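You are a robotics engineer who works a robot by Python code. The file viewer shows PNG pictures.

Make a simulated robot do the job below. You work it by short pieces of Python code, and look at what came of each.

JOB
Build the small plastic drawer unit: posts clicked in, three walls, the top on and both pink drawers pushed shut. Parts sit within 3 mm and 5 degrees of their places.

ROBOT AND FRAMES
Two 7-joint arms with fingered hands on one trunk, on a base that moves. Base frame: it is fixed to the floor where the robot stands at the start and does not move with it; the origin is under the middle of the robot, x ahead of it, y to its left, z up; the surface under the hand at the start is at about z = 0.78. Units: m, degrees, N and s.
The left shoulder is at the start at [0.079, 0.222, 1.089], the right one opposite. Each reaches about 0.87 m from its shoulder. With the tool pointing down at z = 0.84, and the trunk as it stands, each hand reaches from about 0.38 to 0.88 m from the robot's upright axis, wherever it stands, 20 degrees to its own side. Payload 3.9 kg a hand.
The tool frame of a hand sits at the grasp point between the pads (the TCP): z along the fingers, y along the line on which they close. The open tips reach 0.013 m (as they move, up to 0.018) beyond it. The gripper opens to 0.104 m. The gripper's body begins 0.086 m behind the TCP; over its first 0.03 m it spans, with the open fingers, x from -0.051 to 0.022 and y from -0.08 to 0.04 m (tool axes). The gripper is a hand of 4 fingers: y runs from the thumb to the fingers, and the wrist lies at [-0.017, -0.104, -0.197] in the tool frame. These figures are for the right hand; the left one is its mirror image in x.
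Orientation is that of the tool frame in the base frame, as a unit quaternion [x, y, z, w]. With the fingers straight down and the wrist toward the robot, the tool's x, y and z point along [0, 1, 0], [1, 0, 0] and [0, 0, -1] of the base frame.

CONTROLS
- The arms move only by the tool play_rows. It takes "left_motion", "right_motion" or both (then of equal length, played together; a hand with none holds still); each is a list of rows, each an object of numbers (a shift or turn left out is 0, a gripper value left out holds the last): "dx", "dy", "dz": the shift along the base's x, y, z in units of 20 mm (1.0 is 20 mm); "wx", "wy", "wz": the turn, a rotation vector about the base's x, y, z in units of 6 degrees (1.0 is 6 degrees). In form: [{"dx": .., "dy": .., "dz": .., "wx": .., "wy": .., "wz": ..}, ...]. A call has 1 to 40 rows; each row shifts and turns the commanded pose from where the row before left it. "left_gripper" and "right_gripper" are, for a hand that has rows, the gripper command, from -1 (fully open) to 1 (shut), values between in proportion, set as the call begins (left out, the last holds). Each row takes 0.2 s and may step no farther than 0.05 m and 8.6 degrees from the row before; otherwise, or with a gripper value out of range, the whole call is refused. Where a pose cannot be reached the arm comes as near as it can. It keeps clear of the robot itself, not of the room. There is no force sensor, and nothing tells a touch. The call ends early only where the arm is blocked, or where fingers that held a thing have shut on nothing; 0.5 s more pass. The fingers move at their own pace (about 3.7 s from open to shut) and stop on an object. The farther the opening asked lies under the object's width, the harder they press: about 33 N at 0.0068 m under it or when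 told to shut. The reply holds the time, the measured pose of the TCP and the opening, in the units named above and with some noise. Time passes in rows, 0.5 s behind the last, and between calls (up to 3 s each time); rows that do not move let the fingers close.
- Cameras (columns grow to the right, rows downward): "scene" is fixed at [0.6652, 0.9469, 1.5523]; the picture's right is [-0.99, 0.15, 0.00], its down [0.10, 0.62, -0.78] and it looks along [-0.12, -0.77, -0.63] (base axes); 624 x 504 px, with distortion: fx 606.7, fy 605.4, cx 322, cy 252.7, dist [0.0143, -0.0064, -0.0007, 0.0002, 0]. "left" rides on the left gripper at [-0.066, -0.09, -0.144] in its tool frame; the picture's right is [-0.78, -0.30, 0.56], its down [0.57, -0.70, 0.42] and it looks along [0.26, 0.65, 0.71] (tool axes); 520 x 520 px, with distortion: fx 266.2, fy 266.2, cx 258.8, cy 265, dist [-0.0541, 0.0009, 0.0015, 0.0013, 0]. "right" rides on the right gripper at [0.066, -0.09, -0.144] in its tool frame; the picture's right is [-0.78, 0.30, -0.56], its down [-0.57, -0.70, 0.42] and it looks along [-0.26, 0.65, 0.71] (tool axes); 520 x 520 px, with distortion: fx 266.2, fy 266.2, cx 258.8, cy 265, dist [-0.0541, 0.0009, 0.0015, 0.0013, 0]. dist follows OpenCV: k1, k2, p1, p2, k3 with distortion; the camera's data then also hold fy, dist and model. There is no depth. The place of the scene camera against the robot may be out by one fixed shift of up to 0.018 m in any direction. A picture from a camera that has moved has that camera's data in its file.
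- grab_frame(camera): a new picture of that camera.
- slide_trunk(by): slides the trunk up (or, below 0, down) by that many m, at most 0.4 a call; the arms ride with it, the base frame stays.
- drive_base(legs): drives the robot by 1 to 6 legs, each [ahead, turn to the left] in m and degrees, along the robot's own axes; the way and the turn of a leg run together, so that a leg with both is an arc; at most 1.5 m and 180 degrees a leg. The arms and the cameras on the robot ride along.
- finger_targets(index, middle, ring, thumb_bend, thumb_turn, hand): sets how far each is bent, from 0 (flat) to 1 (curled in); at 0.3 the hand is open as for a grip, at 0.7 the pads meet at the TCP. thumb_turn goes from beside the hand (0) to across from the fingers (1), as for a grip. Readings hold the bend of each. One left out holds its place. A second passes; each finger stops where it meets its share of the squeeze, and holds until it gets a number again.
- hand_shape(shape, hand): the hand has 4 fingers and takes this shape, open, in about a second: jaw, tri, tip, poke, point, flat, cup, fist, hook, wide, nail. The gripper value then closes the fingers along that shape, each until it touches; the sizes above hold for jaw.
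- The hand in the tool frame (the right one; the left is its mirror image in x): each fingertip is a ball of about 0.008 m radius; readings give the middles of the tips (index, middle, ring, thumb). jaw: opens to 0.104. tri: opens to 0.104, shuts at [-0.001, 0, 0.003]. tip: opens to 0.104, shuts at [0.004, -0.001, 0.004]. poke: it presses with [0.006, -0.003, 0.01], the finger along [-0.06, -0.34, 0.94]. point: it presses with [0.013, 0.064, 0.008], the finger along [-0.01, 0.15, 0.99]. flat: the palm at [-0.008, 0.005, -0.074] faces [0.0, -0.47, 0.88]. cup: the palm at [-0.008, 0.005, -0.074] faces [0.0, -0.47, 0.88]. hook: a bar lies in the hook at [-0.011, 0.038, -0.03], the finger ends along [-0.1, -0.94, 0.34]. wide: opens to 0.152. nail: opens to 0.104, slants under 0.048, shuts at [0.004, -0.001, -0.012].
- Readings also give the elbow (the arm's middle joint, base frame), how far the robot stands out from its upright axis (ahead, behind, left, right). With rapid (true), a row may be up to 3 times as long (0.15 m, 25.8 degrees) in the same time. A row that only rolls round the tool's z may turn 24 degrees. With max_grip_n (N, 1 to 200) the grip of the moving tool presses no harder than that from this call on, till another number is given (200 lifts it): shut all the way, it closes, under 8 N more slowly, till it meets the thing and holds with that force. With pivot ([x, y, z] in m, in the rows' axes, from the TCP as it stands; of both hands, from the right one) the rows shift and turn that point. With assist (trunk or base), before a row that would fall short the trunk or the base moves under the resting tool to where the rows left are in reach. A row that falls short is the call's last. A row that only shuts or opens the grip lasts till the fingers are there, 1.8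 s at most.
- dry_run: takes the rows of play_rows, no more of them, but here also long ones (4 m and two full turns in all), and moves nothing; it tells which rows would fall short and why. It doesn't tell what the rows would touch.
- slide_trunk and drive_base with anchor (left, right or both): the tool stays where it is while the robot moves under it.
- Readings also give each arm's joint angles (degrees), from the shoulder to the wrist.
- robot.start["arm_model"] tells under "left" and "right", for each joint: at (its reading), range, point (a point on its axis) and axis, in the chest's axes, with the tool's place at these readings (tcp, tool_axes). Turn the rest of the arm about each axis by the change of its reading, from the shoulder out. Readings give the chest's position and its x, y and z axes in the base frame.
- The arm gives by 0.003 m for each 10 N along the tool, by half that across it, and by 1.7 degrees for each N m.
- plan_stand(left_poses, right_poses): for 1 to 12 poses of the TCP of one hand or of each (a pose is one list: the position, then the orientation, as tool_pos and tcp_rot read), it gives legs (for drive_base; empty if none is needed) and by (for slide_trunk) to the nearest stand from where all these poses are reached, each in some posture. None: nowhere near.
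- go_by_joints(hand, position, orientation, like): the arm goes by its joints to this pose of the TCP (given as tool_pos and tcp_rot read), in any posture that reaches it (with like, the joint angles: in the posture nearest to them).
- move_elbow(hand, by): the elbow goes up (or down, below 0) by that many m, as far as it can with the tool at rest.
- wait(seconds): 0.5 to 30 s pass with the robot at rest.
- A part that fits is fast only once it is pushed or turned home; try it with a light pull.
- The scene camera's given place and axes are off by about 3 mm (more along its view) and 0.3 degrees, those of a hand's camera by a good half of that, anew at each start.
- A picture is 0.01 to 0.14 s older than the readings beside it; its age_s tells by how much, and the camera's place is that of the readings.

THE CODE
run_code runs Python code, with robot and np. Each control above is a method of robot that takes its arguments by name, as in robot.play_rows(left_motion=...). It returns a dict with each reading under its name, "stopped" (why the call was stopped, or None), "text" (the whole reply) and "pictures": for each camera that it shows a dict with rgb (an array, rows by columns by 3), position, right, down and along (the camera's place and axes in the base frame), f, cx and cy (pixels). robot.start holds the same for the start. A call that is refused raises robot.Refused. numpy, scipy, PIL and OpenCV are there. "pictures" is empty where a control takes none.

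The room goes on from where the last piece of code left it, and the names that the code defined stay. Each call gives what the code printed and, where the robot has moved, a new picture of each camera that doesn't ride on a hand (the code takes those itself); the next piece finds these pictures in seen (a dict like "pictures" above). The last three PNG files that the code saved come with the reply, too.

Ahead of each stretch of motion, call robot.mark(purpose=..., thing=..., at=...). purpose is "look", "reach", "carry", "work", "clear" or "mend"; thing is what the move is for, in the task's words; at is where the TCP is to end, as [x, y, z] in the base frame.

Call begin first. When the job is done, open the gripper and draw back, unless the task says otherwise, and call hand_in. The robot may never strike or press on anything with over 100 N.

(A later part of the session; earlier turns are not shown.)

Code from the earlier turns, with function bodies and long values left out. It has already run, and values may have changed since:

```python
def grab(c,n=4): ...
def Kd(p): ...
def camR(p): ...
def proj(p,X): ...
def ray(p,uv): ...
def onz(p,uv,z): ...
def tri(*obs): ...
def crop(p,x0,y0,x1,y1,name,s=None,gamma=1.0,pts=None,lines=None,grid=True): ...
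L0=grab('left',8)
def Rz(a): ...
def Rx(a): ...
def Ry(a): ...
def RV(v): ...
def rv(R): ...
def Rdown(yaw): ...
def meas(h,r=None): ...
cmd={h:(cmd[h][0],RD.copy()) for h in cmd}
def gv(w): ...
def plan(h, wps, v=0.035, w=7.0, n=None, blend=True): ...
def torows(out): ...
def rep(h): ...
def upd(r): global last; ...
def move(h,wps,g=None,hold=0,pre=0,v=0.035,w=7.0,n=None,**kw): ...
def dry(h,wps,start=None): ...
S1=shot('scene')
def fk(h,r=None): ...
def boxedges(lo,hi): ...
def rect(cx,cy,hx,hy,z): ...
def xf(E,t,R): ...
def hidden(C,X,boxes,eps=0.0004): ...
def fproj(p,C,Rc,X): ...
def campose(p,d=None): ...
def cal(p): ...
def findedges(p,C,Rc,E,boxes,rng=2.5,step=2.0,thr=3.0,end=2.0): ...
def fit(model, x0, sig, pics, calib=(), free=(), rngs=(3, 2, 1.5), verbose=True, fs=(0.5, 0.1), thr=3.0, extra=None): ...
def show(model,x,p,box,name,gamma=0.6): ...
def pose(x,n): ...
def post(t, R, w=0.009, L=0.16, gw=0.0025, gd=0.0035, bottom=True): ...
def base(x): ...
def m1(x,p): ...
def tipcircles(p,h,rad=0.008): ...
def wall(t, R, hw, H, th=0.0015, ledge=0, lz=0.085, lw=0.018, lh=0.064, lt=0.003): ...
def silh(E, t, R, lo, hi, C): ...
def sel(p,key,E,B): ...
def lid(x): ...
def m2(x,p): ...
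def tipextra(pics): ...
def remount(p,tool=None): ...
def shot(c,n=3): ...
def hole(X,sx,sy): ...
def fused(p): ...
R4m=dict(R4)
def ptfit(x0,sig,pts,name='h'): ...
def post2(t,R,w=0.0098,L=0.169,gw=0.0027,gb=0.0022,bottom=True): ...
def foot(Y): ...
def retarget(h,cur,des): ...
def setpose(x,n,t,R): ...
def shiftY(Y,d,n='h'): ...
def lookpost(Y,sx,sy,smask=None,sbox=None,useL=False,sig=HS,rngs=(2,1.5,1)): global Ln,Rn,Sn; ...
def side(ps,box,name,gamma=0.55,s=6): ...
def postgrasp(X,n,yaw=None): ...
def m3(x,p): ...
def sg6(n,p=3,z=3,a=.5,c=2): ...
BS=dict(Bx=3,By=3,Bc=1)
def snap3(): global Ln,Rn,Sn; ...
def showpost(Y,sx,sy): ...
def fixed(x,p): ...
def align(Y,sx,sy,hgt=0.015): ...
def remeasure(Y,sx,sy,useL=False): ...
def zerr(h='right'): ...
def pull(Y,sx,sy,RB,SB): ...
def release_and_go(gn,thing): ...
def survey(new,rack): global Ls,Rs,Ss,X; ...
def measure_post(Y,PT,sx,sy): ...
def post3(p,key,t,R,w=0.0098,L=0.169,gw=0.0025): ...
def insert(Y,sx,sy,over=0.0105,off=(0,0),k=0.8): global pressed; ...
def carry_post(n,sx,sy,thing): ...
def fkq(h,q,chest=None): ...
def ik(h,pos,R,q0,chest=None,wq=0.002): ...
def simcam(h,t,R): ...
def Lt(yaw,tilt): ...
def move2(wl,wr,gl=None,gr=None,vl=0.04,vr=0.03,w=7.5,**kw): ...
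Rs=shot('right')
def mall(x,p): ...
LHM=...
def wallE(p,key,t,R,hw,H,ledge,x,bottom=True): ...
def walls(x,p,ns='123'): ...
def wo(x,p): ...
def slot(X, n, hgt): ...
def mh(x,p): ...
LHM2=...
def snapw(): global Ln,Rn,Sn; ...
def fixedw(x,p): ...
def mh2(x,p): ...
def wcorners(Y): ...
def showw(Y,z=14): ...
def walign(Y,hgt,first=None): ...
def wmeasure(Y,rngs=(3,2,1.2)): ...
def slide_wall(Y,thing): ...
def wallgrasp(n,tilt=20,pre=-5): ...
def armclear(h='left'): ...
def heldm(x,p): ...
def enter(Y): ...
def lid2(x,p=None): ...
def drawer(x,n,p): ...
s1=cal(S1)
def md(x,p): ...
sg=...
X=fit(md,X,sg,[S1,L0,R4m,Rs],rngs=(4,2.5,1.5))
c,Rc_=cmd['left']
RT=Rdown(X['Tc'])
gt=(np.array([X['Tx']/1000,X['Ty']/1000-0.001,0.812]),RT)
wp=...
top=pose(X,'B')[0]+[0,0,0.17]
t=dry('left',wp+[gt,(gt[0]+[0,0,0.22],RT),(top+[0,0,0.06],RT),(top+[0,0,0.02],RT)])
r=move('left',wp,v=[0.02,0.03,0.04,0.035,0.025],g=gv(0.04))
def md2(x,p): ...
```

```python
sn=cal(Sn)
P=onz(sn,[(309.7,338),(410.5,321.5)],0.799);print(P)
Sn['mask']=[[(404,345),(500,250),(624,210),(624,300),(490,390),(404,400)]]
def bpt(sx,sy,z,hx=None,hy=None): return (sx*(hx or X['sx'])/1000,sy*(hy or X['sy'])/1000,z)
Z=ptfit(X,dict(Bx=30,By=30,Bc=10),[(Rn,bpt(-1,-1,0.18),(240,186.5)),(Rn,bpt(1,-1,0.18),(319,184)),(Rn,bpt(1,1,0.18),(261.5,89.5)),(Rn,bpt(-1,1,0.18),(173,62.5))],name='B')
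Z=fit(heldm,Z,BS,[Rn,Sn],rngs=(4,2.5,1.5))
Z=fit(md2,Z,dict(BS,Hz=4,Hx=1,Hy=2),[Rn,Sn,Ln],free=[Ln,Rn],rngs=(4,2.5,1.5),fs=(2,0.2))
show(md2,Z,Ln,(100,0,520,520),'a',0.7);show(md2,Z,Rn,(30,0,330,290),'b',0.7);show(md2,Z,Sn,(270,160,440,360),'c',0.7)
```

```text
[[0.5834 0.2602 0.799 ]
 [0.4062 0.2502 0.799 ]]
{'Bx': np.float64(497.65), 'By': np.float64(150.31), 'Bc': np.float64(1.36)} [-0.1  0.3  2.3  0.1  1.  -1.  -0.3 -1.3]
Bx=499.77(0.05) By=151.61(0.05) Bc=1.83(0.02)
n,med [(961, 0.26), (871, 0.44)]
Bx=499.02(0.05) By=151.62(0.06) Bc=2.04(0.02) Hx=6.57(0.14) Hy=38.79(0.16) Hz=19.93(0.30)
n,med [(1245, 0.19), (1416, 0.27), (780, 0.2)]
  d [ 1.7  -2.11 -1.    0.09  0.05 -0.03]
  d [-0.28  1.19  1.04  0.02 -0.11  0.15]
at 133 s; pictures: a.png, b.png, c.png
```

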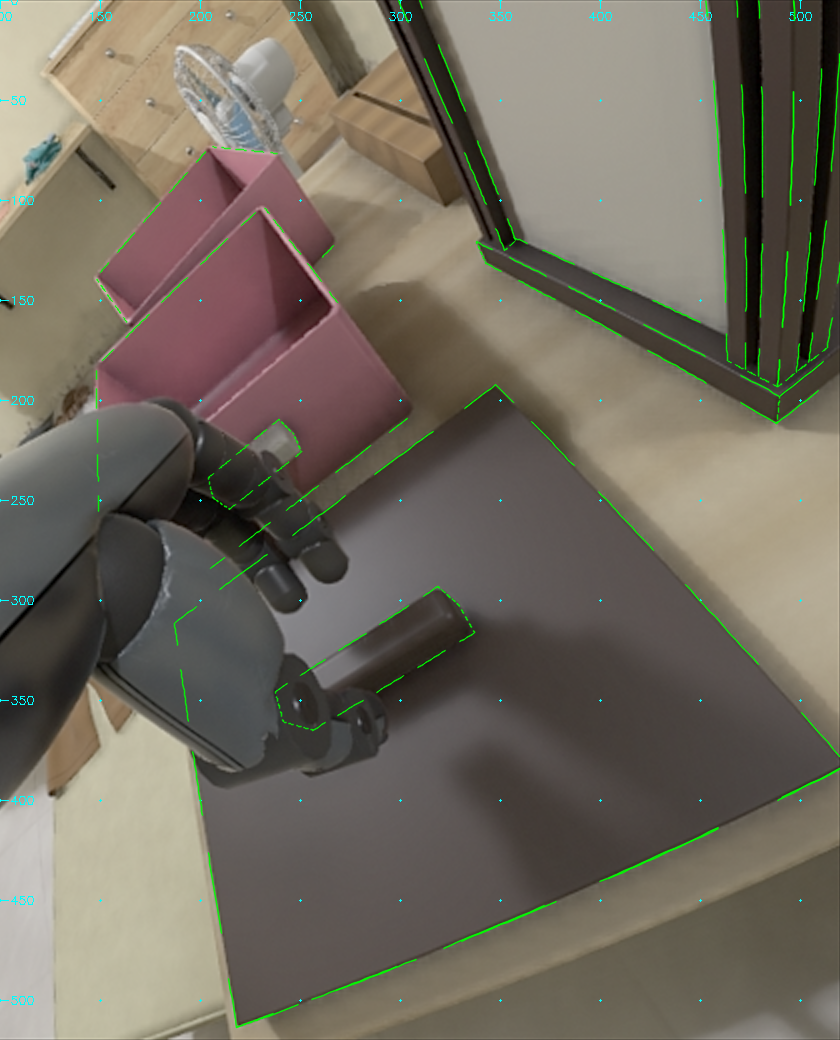

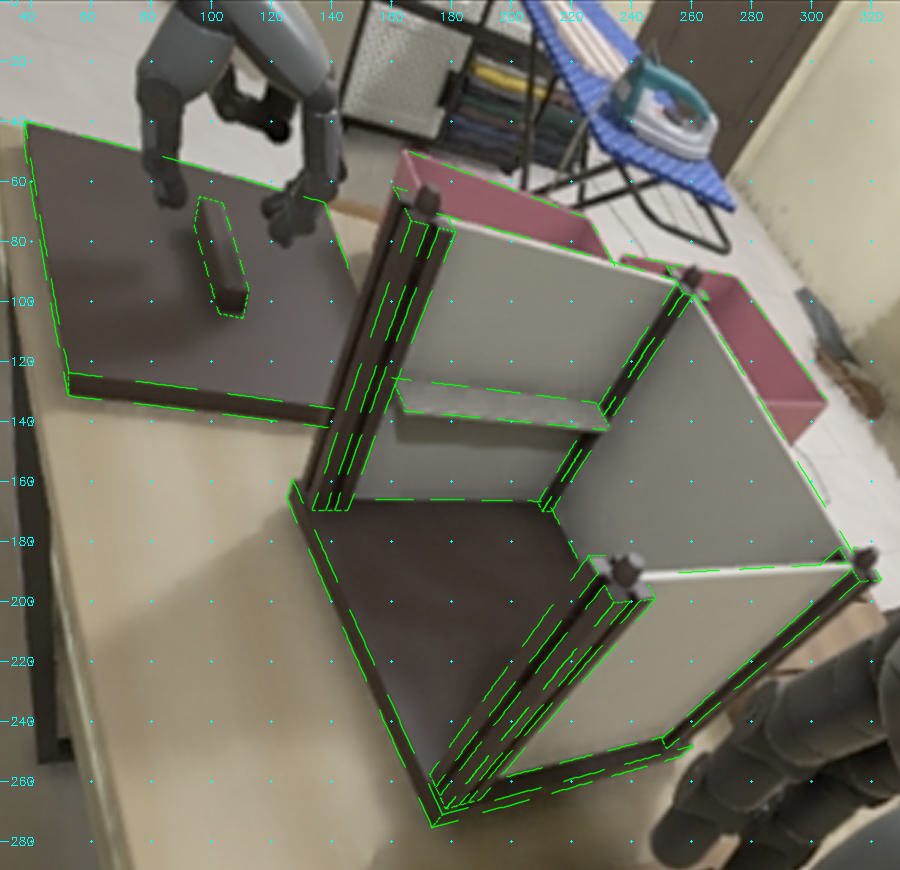

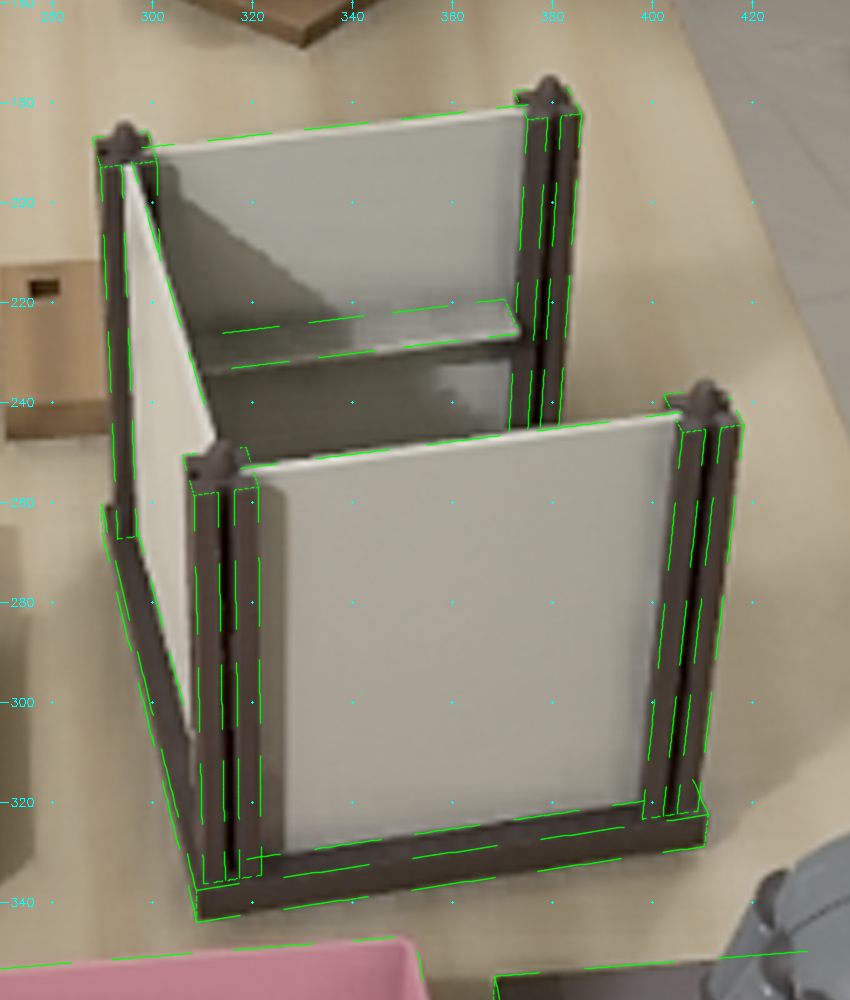

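```python
X=Z;Rs['d']=Rn['d'].copy()
def tipc(p,h,q,rad=0.0075):
    t,R=p['tool'];C=q['position'];L=[]
    for f in p['last'][h+'_fingertips']:
        c=t+R@np.array(f);d=c-C;d/=np.linalg.norm(d);u=np.cross(d,[0,0,1]);u/=np.linalg.norm(u);w=np.cross(d,u)
        P=[c+rad*(u*np.cos(a)+w*np.sin(a)) for a in np.linspace(0,2*np.pi,25)]
        L+=[(P[i],P[i+1]) for i in range(0,24,2)]
    return L
crop(Ln,215,250,305,320,'a',gamma=0.6,lines=tipc(Ln,'left',Ln))
crop(cal(Rn),60,30,150,110,'b',gamma=0.6,lines=tipc(Ln,'left',cal(Rn)))
print(campose(Ln)[0]-Ln['position'],Ln['tool'][0],Ln['given'][0]-Ln['position'])
```

```text
[-0.0014 -0.0022 -0.0027] [0.4105 0.4194 0.8427] [-0.001   0.0003  0.0015]
at 133 s; pictures: a.png, b.png
```

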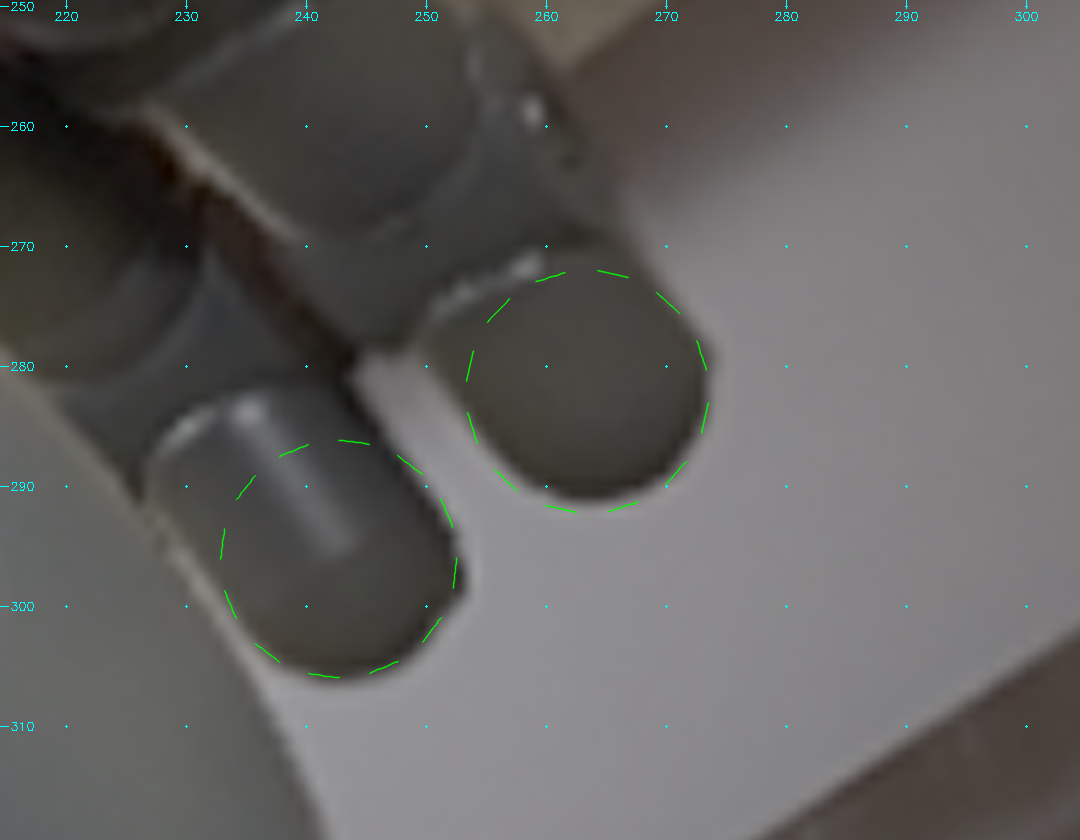

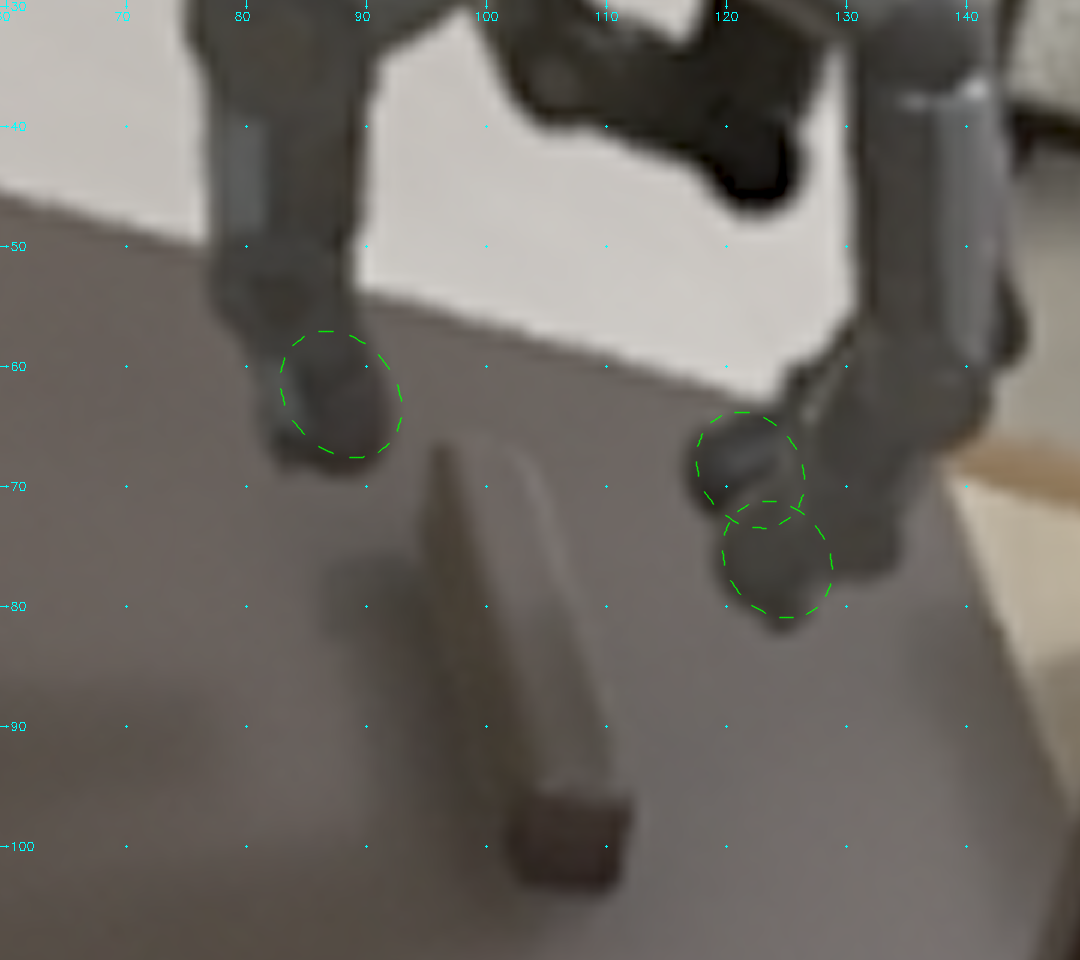

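```python
gt=(np.array([0.4115,0.4195,0.8125]),RT)
r=move('left',[gt],v=0.012,g=gv(0.03))
r=move('left',[],g=1,hold=1);print(r['left_fingertips'])
Tin=(pose(X,'T')[0]+[0.0013,0.0011,0.002],pose(X,'T')[1])
robot.mark(purpose='carry',thing='top',at=list(pose(X,'B')[0]+[0,0,0.2]))
r=move('left',[(gt[0]+[-0.003,0,0.03],RT),(gt[0]+[-0.003,-0.01,0.19],RT)],v=[0.012,0.03]);print(r['left_fingertips'],r['left_joint angles'])
Y=dict(X);shiftY(Y,[-0.003,-0.01,0.19],'T');Y.update(Ta=0,Tb=0)
snapw();Ln['d']=np.array([1,-2.,-1,0,0,0])
show(md2,Y,Ln,(100,0,520,520),'a',0.7);show(md2,Y,Rn,(30,0,330,290),'b',0.7)
```

```text
left t 134.1 pos [0.4105 0.4204 0.8137] err mm [-1.   0.9  1.2] rot err [-0.   -0.16  0.07] open 0.027 bend [0.58, 0.59, 0.95, 0.59, 1.0] stopped None
left t 135.6 pos [0.4105 0.4202 0.8139] err mm [-1.   0.7  1.4] rot err [-0.09 -0.24  0.07] open 0.0082 bend [0.67, 0.67, 0.99, 0.66, 1.0] stopped None
[[-0.0075, 0.0118, 0.0047], [0.0105, 0.0128, 0.0026], [0.0298, -0.0077, -0.0597], [0.0014, -0.0136, 0.0034]]
left t 138.2 pos [0.4081 0.4101 1.0033] err mm [-0.4  0.6  0.8] rot err [-0.   -0.16  0.07] open 0.0072 bend [0.66, 0.67, 1.0, 0.66, 1.0] stopped None
[[-0.0075, 0.0118, 0.0047], [0.0105, 0.0128, 0.0026], [0.0304, -0.004, -0.0641], [-0.0002, -0.0137, 0.0032]] [55.9, 146.9, -55.4, 140.8, 118.1, -37.5, 12.8]
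at 138 s; pictures: scene, a.png, b.png
```

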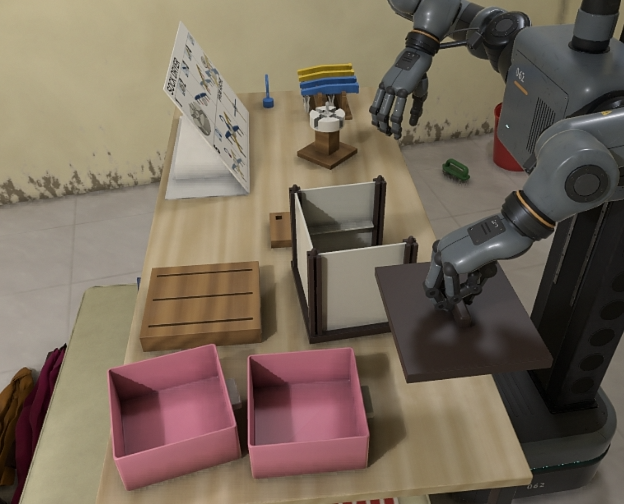

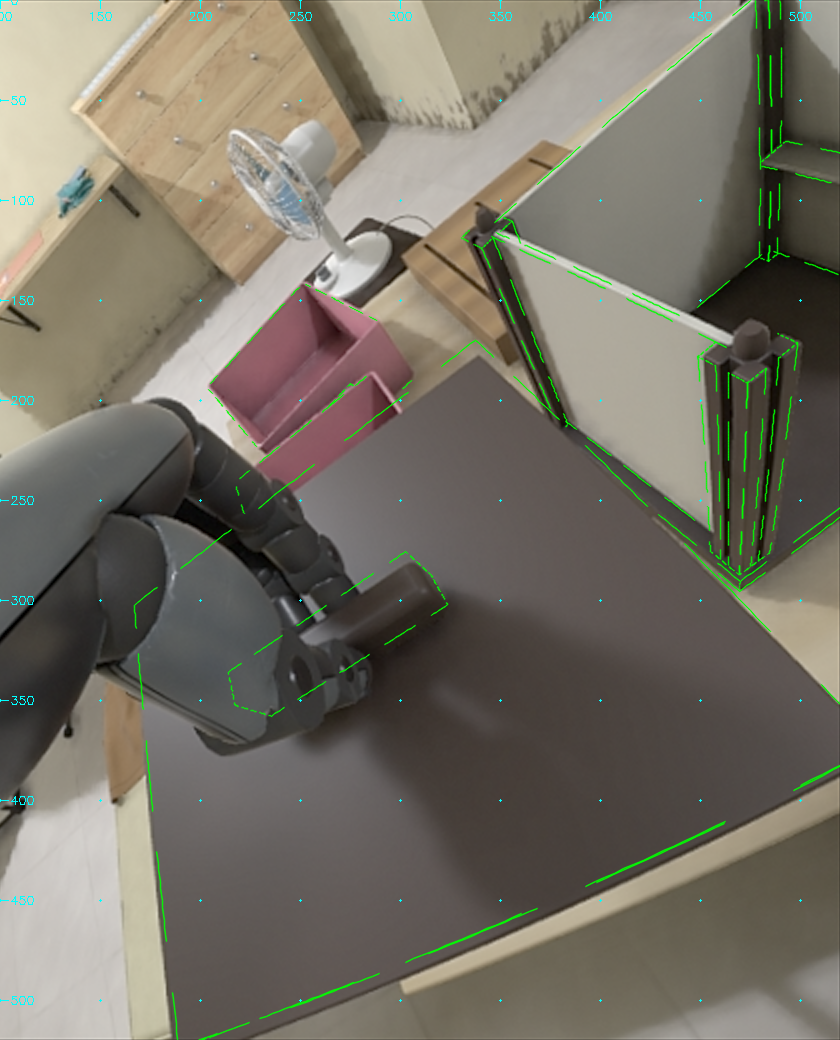

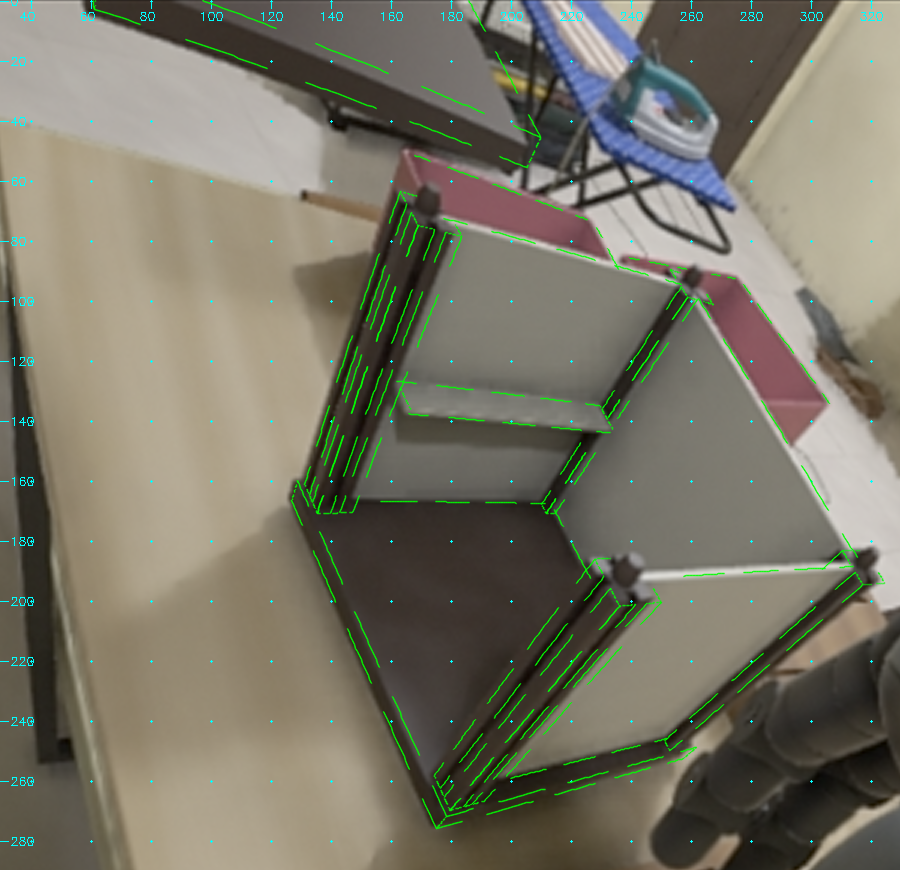

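```python
TS=dict(Tx=4,Ty=4,Tz=4,Ta=3,Tb=3,Tc=3)
def mt(x,p):
    E,B=lid2(x,p);a=heldm(x,p);return E+a[0],B+a[1]
def mtf(x,p):
    t,R=pose(x,'T');a=heldm(x,p);return a[0],a[1]+[(t,R,[-.093,-.108,-.018],[.093,.108,0.003])]
Ln['mask']=LHM2+[[(235,270),(270,270),(290,330),(285,355),(210,380),(190,362)]]
fit(mtf,Y,{},[Ln,Rn],free=[Ln,Rn],rngs=(3,2,1.2),fs=(2,0.15))
a,b=0.0895,0.1044
Y1=ptfit(Y,TS,[(Sn,(a,-b,0),(375,268)),(Sn,(-a,b,0),(553,358)),(Sn,(a,b,0),(406,375)),(Ln,(a,-b,0),(339,178)),(Rn,(a,-b,0),(208,47))],name='T')
Y1=fit(mt,Y1,TS,[Rn,Sn,Ln],rngs=(4,2,1.2))
def lidpose(X,hgt): return pose(X,'B')[0]+[0,0,0.1695+X['Tth']/1000+hgt],pose(X,'B')[1]
des=lidpose(X,0.017);tg=retarget('left',pose(Y1,'T'),des);c=cmd['left'][0];print(tg)
wp=[(np.r_[c[:2]+[0.012,-0.018],tg[0][2]+0.018],Rz(-4)@tg[1]),(tg[0]+[-0.003,0.012,0.016],tg[1]),tg]
t=dry('left',wp+[(tg[0]-[0,0,0.03],tg[1])]);print(t);assert t.startswith('every') and abs(Y1['Ta'])<5 and abs(Y1['Tb'])<6
r=move('left',wp,v=[0.02,0.03,0.012]);print(r['left_fingertips'],r['left_joint angles'])
Y=dict(Y1);setpose(Y,'T',*des)
def tmeasure(Y):
    m=Ln['mask'];dl=Ln['d'].copy();dr=Rn['d'].copy();snapw();Ln['mask']=m;Ln['d']=dl
    fit(mtf,Y,{},[Rn],free=[Rn],rngs=(3,2,1.2),fs=(2,0.15))
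    Y=fit(mt,Y,TS,[Rn,Sn],rngs=(5,3,2,1.2))
    t,R=pose(Y,'T');t0,R0_=lidpose(Y,0);print('lid offset',np.round(R0_.T@(t-t0)*1000,1),np.round(rv(R0_.T@R),2))
    show(mt,Y,Rn,(120,10,370,290),'a',0.7);show(mt,Y,Sn,(270,150,440,350),'b',0.7);show(mt,Y,Ln,(150,100,520,520),'c',0.7)
    return Y
Y=tmeasure(Y)
```

```text
n,med [(632, 0.21), (971, 0.25)]
  d [ 1.07 -3.54  0.87  0.22  0.06 -0.13]
  d [-1.59 -4.42  3.39  0.71 -0.31 -0.17]
{'Tx': np.float64(406.56), 'Ty': np.float64(411.17), 'Tz': np.float64(984.57), 'Ta': np.float64(2.11), 'Tb': np.float64(2.13), 'Tc': np.float64(-2.85)} [-0.4 -1.   0.1  0.  -0.  -0.  -0.2 -0.1 -3.4  0.3]
Tx=406.12(0.04) Ty=410.00(0.05) Tz=983.58(0.06) Tc=-2.48(0.03) Ta=1.94(0.04) Tb=1.24(0.06)
n,med [(1035, 0.25), (914, 0.28), (858, 0.21)]
(array([0.501 , 0.1519, 1.0197]), array([[-0.0192,  0.9995,  0.0242],
       [ 0.9993,  0.02  , -0.0321],
       [-0.0325,  0.0235, -0.9992]]))
every row is in reach
left fingertips at the last pose, as now bent (base frame): [[0.513, 0.144, 0.986], [0.513, 0.163, 0.987], [0.495, 0.184, 1.053], [0.487, 0.152, 0.986]]
left t 141.6 pos [0.5029 0.1525 1.0191] err mm [ 1.9  0.6 -0.6] rot err [-0.26 -0.1  -0.07] open 0.0071 bend [0.66, 0.67, 1.0, 0.66, 1.0] stopped None
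[[-0.0075, 0.0118, 0.0047], [0.011, 0.012, 0.0039], [0.0304, -0.004, -0.0641], [-0.0002, -0.0137, 0.0032]] [55.9, 76.0, -34.8, 139.3, 65.7, -90.1, 73.5]

n,med [(907, 0.18)]
  d [-0.46 -0.83  1.72  0.15 -0.03  0.1 ]
Tx=500.64(0.08) Ty=152.78(0.10) Tz=1000.72(0.07) Tc=1.22(0.06) Ta=-1.01(0.04) Tb=0.68(0.06)
n,med [(1198, 0.19), (730, 0.23)]
lid offset [ 1.7  1.1 17. ] [-0.99  0.71 -0.82]
at 142 s; pictures: scene, a.png, b.png, c.png
```

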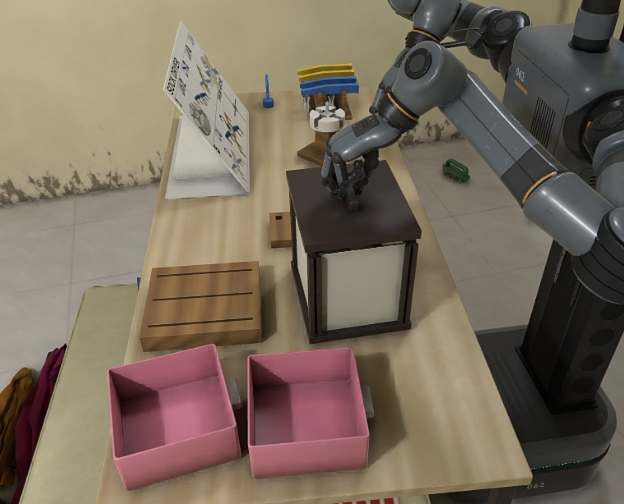

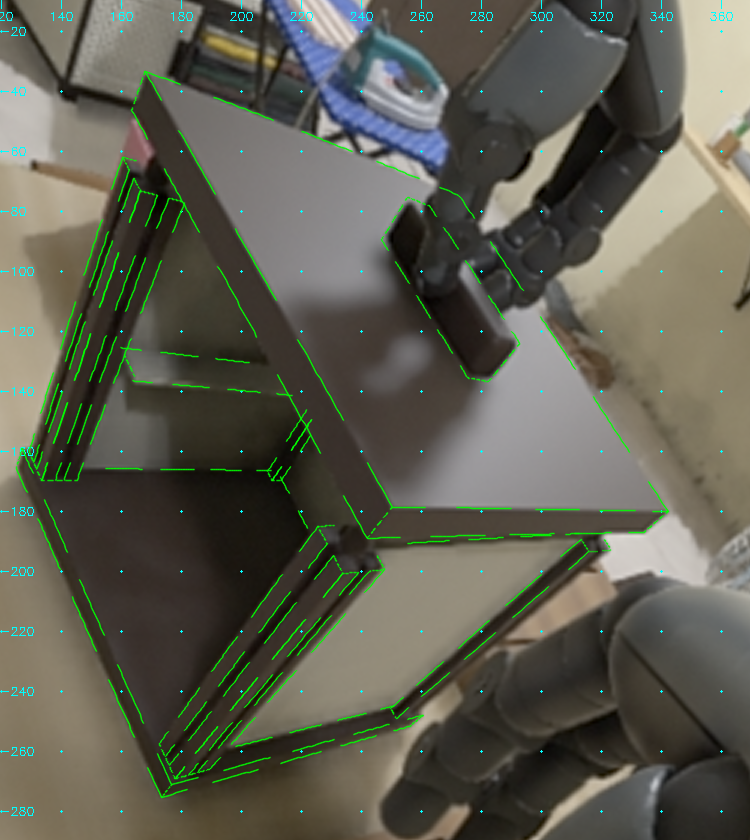

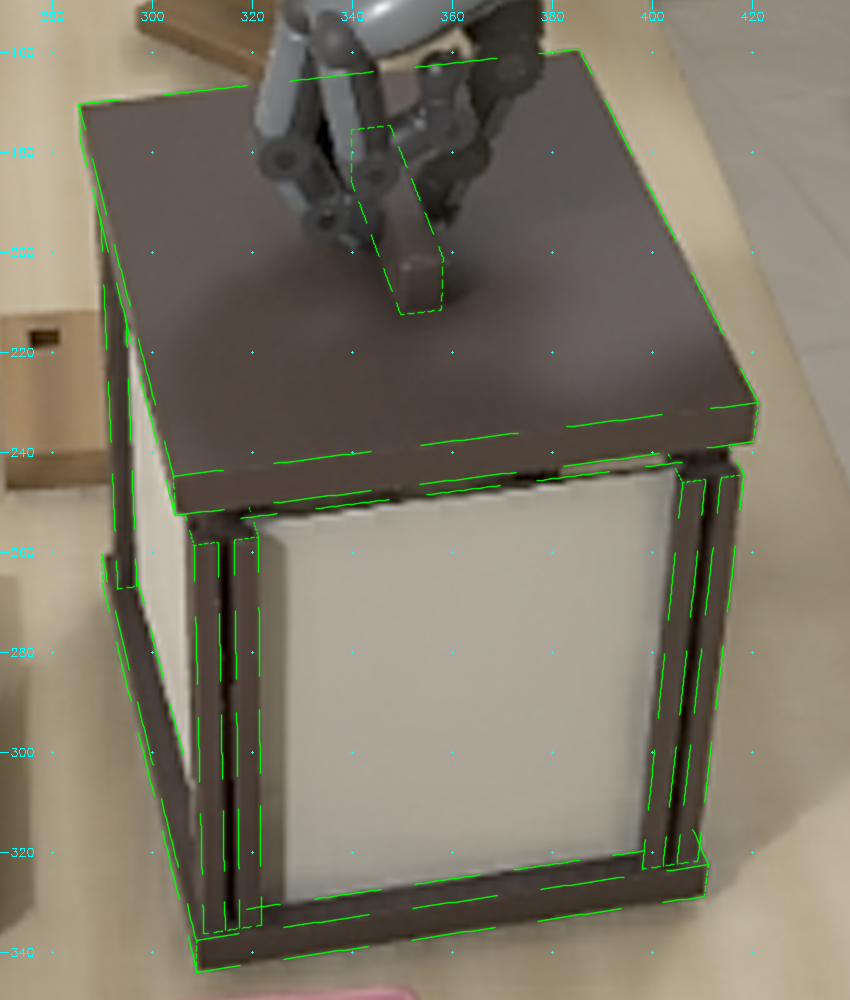

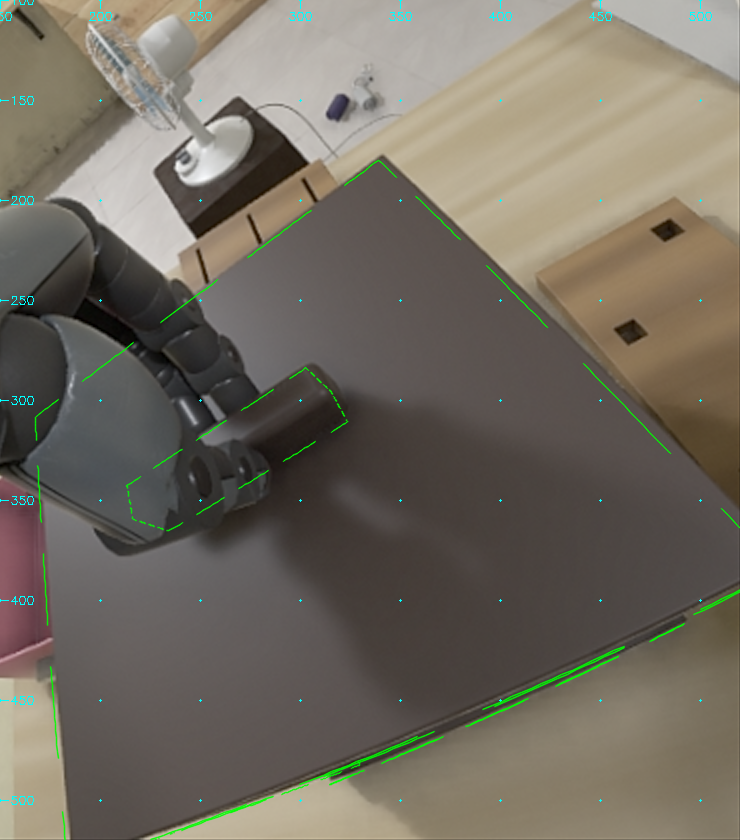

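```python
import inspect
print(cmd)
print({k:round(v,2) for k,v in Y.items()})
Y=tmeasure(Y)
```

```text
{'left': (array([0.501 , 0.1519, 1.0197]), array([[-0.0192,  0.9995,  0.0242],
       [ 0.9993,  0.02  , -0.0321],
       [-0.0325,  0.0235, -0.9992]])), 'right': (array([ 0.35 , -0.07 ,  1.005]), array([[-0.6157,  0.788 ,  0.    ],
       [ 0.788 ,  0.6157,  0.    ],
       [-0.    ,  0.    , -1.    ]]))}
{'Bx': np.float64(499.02), 'By': np.float64(151.62), 'Bz': np.float64(799.1), 'Bc': np.float64(2.04), 'Bhx': np.float64(89.63), 'Bhy': np.float64(104.35), 'Bth': np.float64(15.59), 'hh': np.float64(6.48), 'sx': np.float64(76.7), 'sy': 92.0, 'pw': 9.9, 'pL': 170.0, 'p1x': np.float64(598.92), 'p1y': np.float64(-96.44), 'p1z': np.float64(969.59), 'p1a': np.float64(0.23), 'p1b': np.float64(-0.16), 'p1c': np.float64(-4.8), 'p2x': np.float64(552.91), 'p2y': np.float64(-34.17), 'p2z': np.float64(969.42), 'p2a': np.float64(0.15), 'p2b': np.float64(-0.13), 'p2c': np.float64(-4.22), 'p3x': np.float64(499.28), 'p3y': np.float64(-90.21), 'p3z': np.float64(969.71), 'p3a': np.float64(-0.09), 'p3b': np.float64(-0.2), 'p3c': np.float64(-3.98), 'p4x': np.float64(453.52), 'p4y': np.float64(-28.11), 'p4z': np.float64(969.23), 'p4a': np.float64(0.17), 'p4b': np.float64(-0.14), 'p4c': np.float64(-3.6), 'w1x': np.float64(762.36), 'w1y': np.float64(211.19), 'w1z': np.float64(953.73), 'w1a': np.float64(-0.64), 'w1c': np.float64(-3.39), 'w2x': np.float64(758.15), 'w2y': np.float64(143.81), 'w2z': np.float64(953.7), 'w2a': np.float64(0.42), 'w2c': np.float64(-3.29), 'w3x': np.float64(754.55), 'w3y': np.float64(77.72), 'w3z': np.float64(954.98), 'w3a': np.float64(0.62), 'w3c': np.float64(-3.44), 'ws': np.float64(70.28), 'wb': np.float64(85.28), 'wH': np.float64(138.83), 'wt': 1.5, 'Tx': np.float64(500.64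), 'Ty': np.float64(152.78), 'Tz': np.float64(1000.72), 'Tc': np.float64(1.22), 'Thx': np.float64(89.47), 'Thy': np.float64(104.43), 'Tth': np.float64(15.1), 'hx': 573, 'hy': 218.5, 'hz': 997, 'ha': 1, 'hb': 0, 'hc': -26, 'gw': 2.7, 'gb': 2.5, 'FLx': np.float64(571.67), 'FLy': np.float64(227.6), 'FLz': np.float64(967.96), 'FLa': np.float64(-0.0), 'FLb': np.float64(-0.05), 'FLc': np.float64(-3.49), 'NLx': np.float64(419.94), 'NLy': np.float64(239.25), 'NLz': np.float64(967.34), 'NLa': np.float64(0.09), 'NLb': np.float64(-0.09), 'NLc': np.float64(-4.59), 'FRx': np.float64(561.81), 'FRy': np.float64(43.54), 'FRz': np.float64(969.01), 'FRa': np.float64(-0.15), 'FRb': np.float64(0.15), 'FRc': np.float64(-5.0), 'NRx': np.float64(409.55), 'NRy': np.float64(53.6), 'NRz': np.float64(967.57), 'NRa': np.float64(-0.2), 'NRb': np.float64(0.27), 'NRc': np.float64(0.07), 'lh': np.float64(64.5), 'lw': np.float64(18.17), 'lz': np.float64(82.77), 'Hx': np.float64(6.57), 'Hy': np.float64(38.79), 'Hz': np.float64(19.93), 'Dx': np.float64(80.21), 'Dy': np.float64(79.56), 'Dh': np.float64(75.53), 'Gx': np.float64(15.77), 'Gy': np.float64(23.99), 'Gz': np.float64(51.84), 'Gt': np.float64(12.03), 'Ax': np.float64(613.07), 'Ay': np.float64(417.43), 'Az': np.float64(781.46), 'Ac': np.float64(-3.33), 'Dc': 9, 'Dz': 783.5, 'Cx': np.float64(802.6), 'Cy': np.float64(391.17), 'Cc': np.float64(9.42), 'Cz': np.float64(781.51), 'Ta': np.float64(-1.01), 'Tb': np.float64(0.68)}

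n,med [(913, 0.18)]
  d [-0.47 -0.86  1.68  0.16 -0.03  0.09]
Tx=500.66(0.08) Ty=152.80(0.10) Tz=1000.73(0.07) Tc=1.23(0.06) Ta=-1.01(0.04) Tb=0.69(0.06)
n,med [(1191, 0.19), (731, 0.23)]
lid offset [ 1.7  1.1 17. ] [-0.99  0.72 -0.81]
at 142 s; pictures: a.png, b.png, c.png
```

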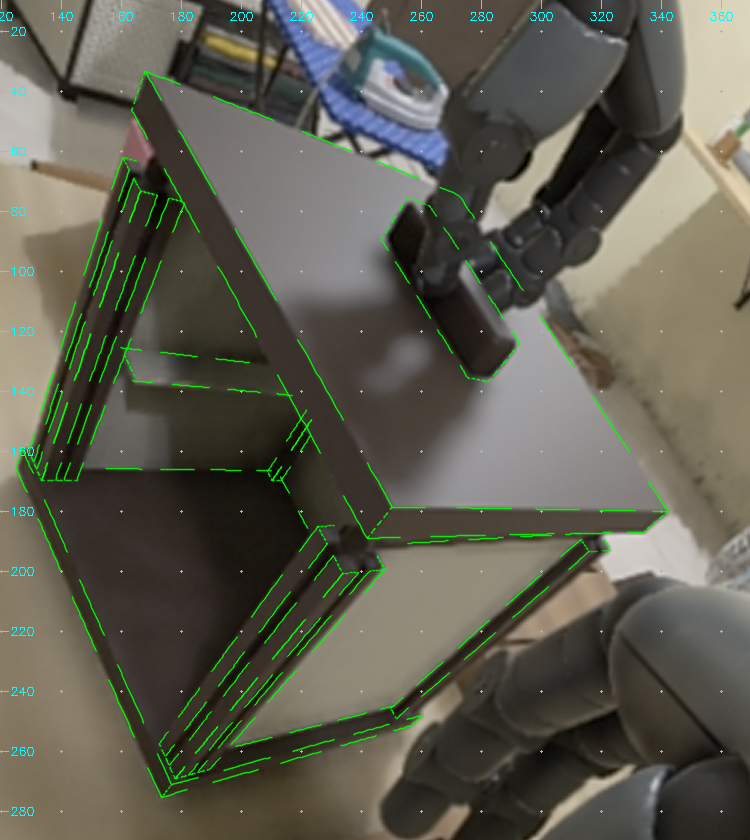

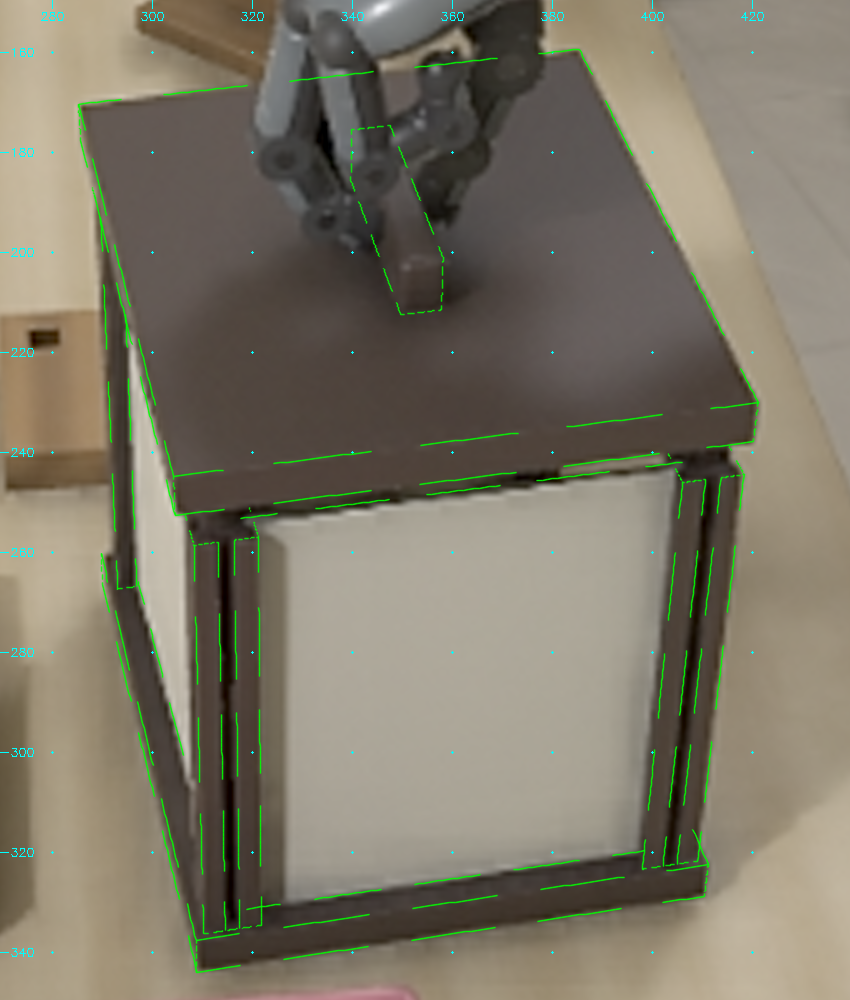

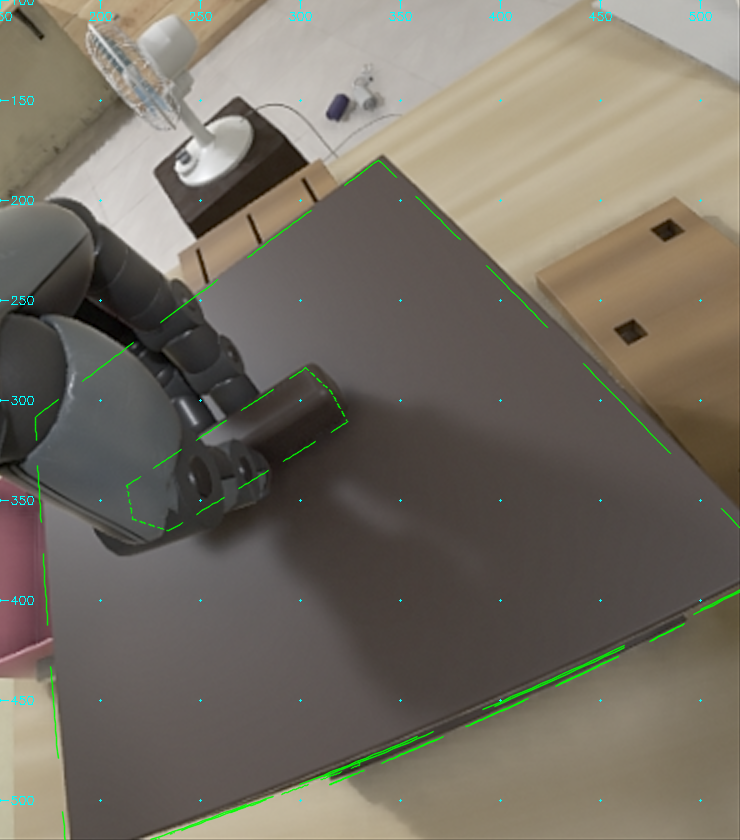

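```python
des=lidpose(Y,0.013);tg=retarget('left',pose(Y,'T'),des)
robot.mark(purpose='carry',thing='top',at=[float(v) for v in tg[0]-[0,0,0.013]])
print('zerr',zerr('left'))
move('left',[tg],n=2)
print('zerr',zerr('left'))
setpose(Y,'T',*des)
Y=tmeasure(Y)
```

```text
zerr 1.2772078471563475
left t 142.3 pos [0.4994 0.1505 1.0159] err mm [0.3 0.1 0.3] rot err [-0.14 -0.2  -0.04] open 0.0071 bend [0.66, 0.67, 1.0, 0.66, 1.0] stopped None
zerr 1.8035210432056914

n,med [(892, 0.17)]
  d [-0.51 -0.96  1.9   0.18 -0.03  0.1 ]
Tx=498.60(0.08) Ty=151.12(0.09) Tz=996.94(0.07) Tc=2.10(0.06) Ta=0.10(0.05) Tb=-0.02(0.06)
n,med [(1181, 0.19), (719, 0.23)]
lid offset [-0.4 -0.5 13.2] [ 0.1  -0.03  0.07]
at 142 s; pictures: scene, a.png, b.png, c.png
```

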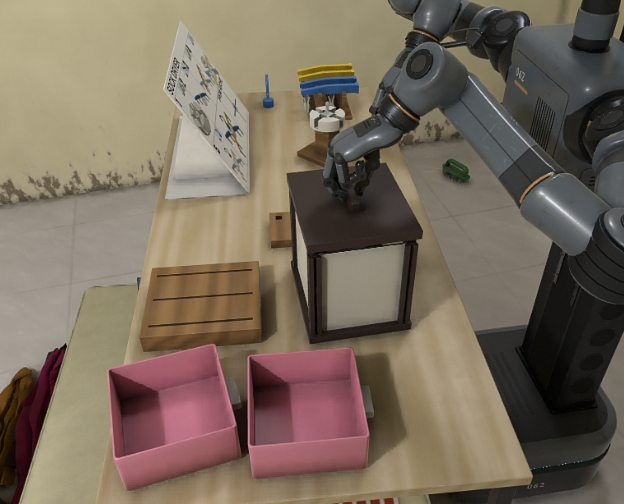

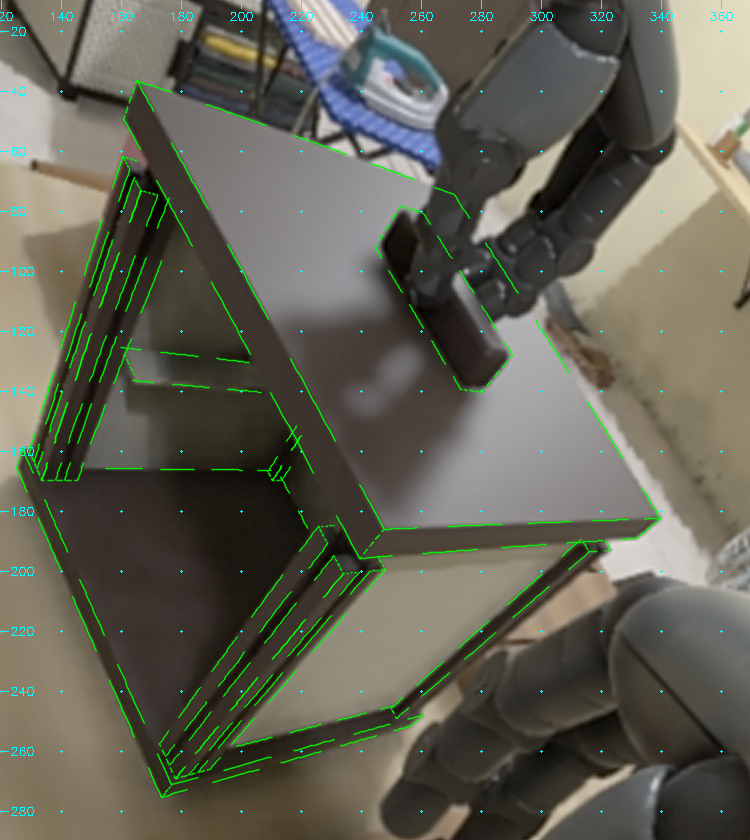

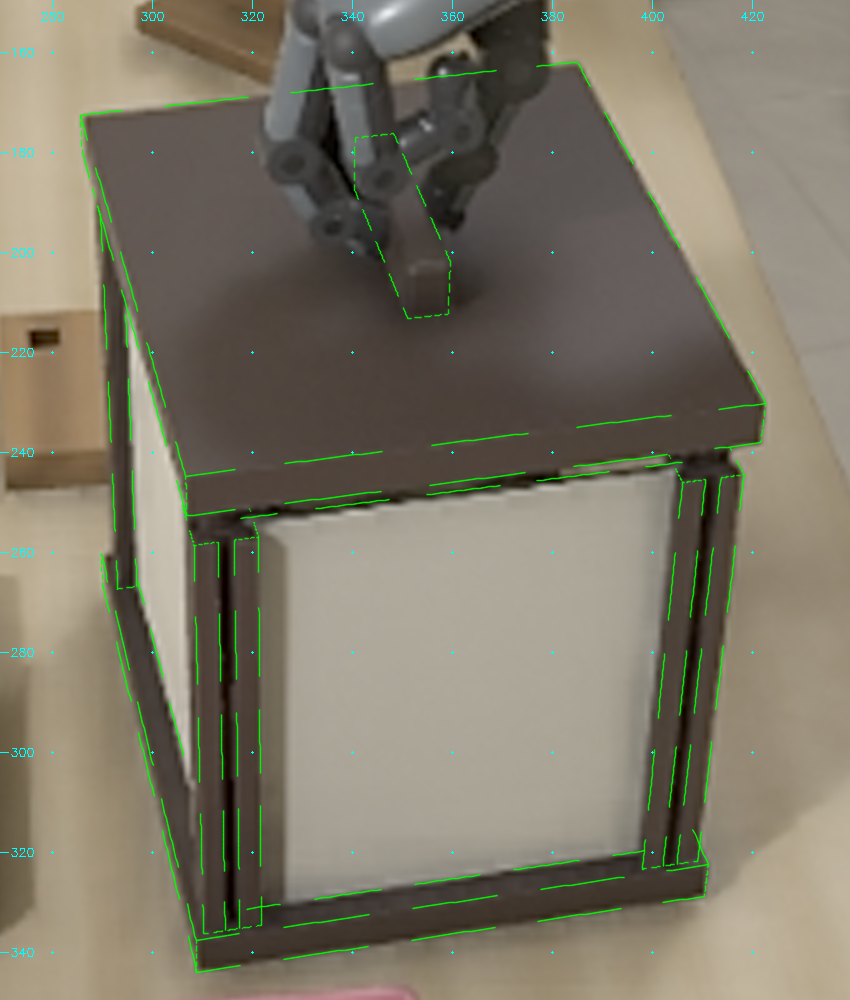

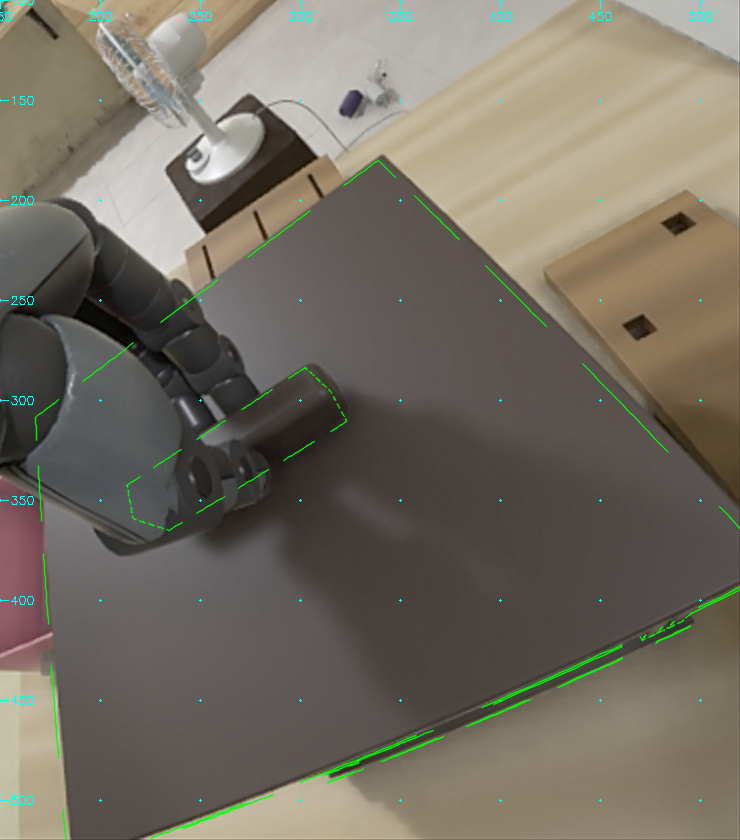

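```python
des=lidpose(Y,0.002);tg=retarget('left',pose(Y,'T'),des)
z0=zerr('left')
move('left',[(tg[0]+[0,0,0.008],tg[1]),tg],v=0.004)
print('zerr',z0,zerr('left'))
setpose(Y,'T',*lidpose(Y,0.002+max(0,zerr('left')-1.5)/1000))
Y=tmeasure(Y)
```

```text
left t 143.4 pos [0.4993 0.1518 1.0056] err mm [-0.3  0.9  1.2] rot err [-0.03 -0.22  0.02] open 0.0071 bend [0.66, 0.67, 1.0, 0.66, 1.0] stopped None
zerr 1.8035210432056914 2.8042037187809843

n,med [(827, 0.18)]
  d [-0.5  -0.99  1.81  0.17 -0.03  0.09]
Tx=499.31(0.08) Ty=152.18(0.09) Tz=986.54(0.07) Tc=2.13(0.06) Ta=-0.23(0.05) Tb=-0.11(0.06)
n,med [(1131, 0.19), (698, 0.23)]
lid offset [0.3 0.5 2.8] [-0.24 -0.1   0.1 ]
at 143 s; pictures: scene, a.png, b.png, c.png
```

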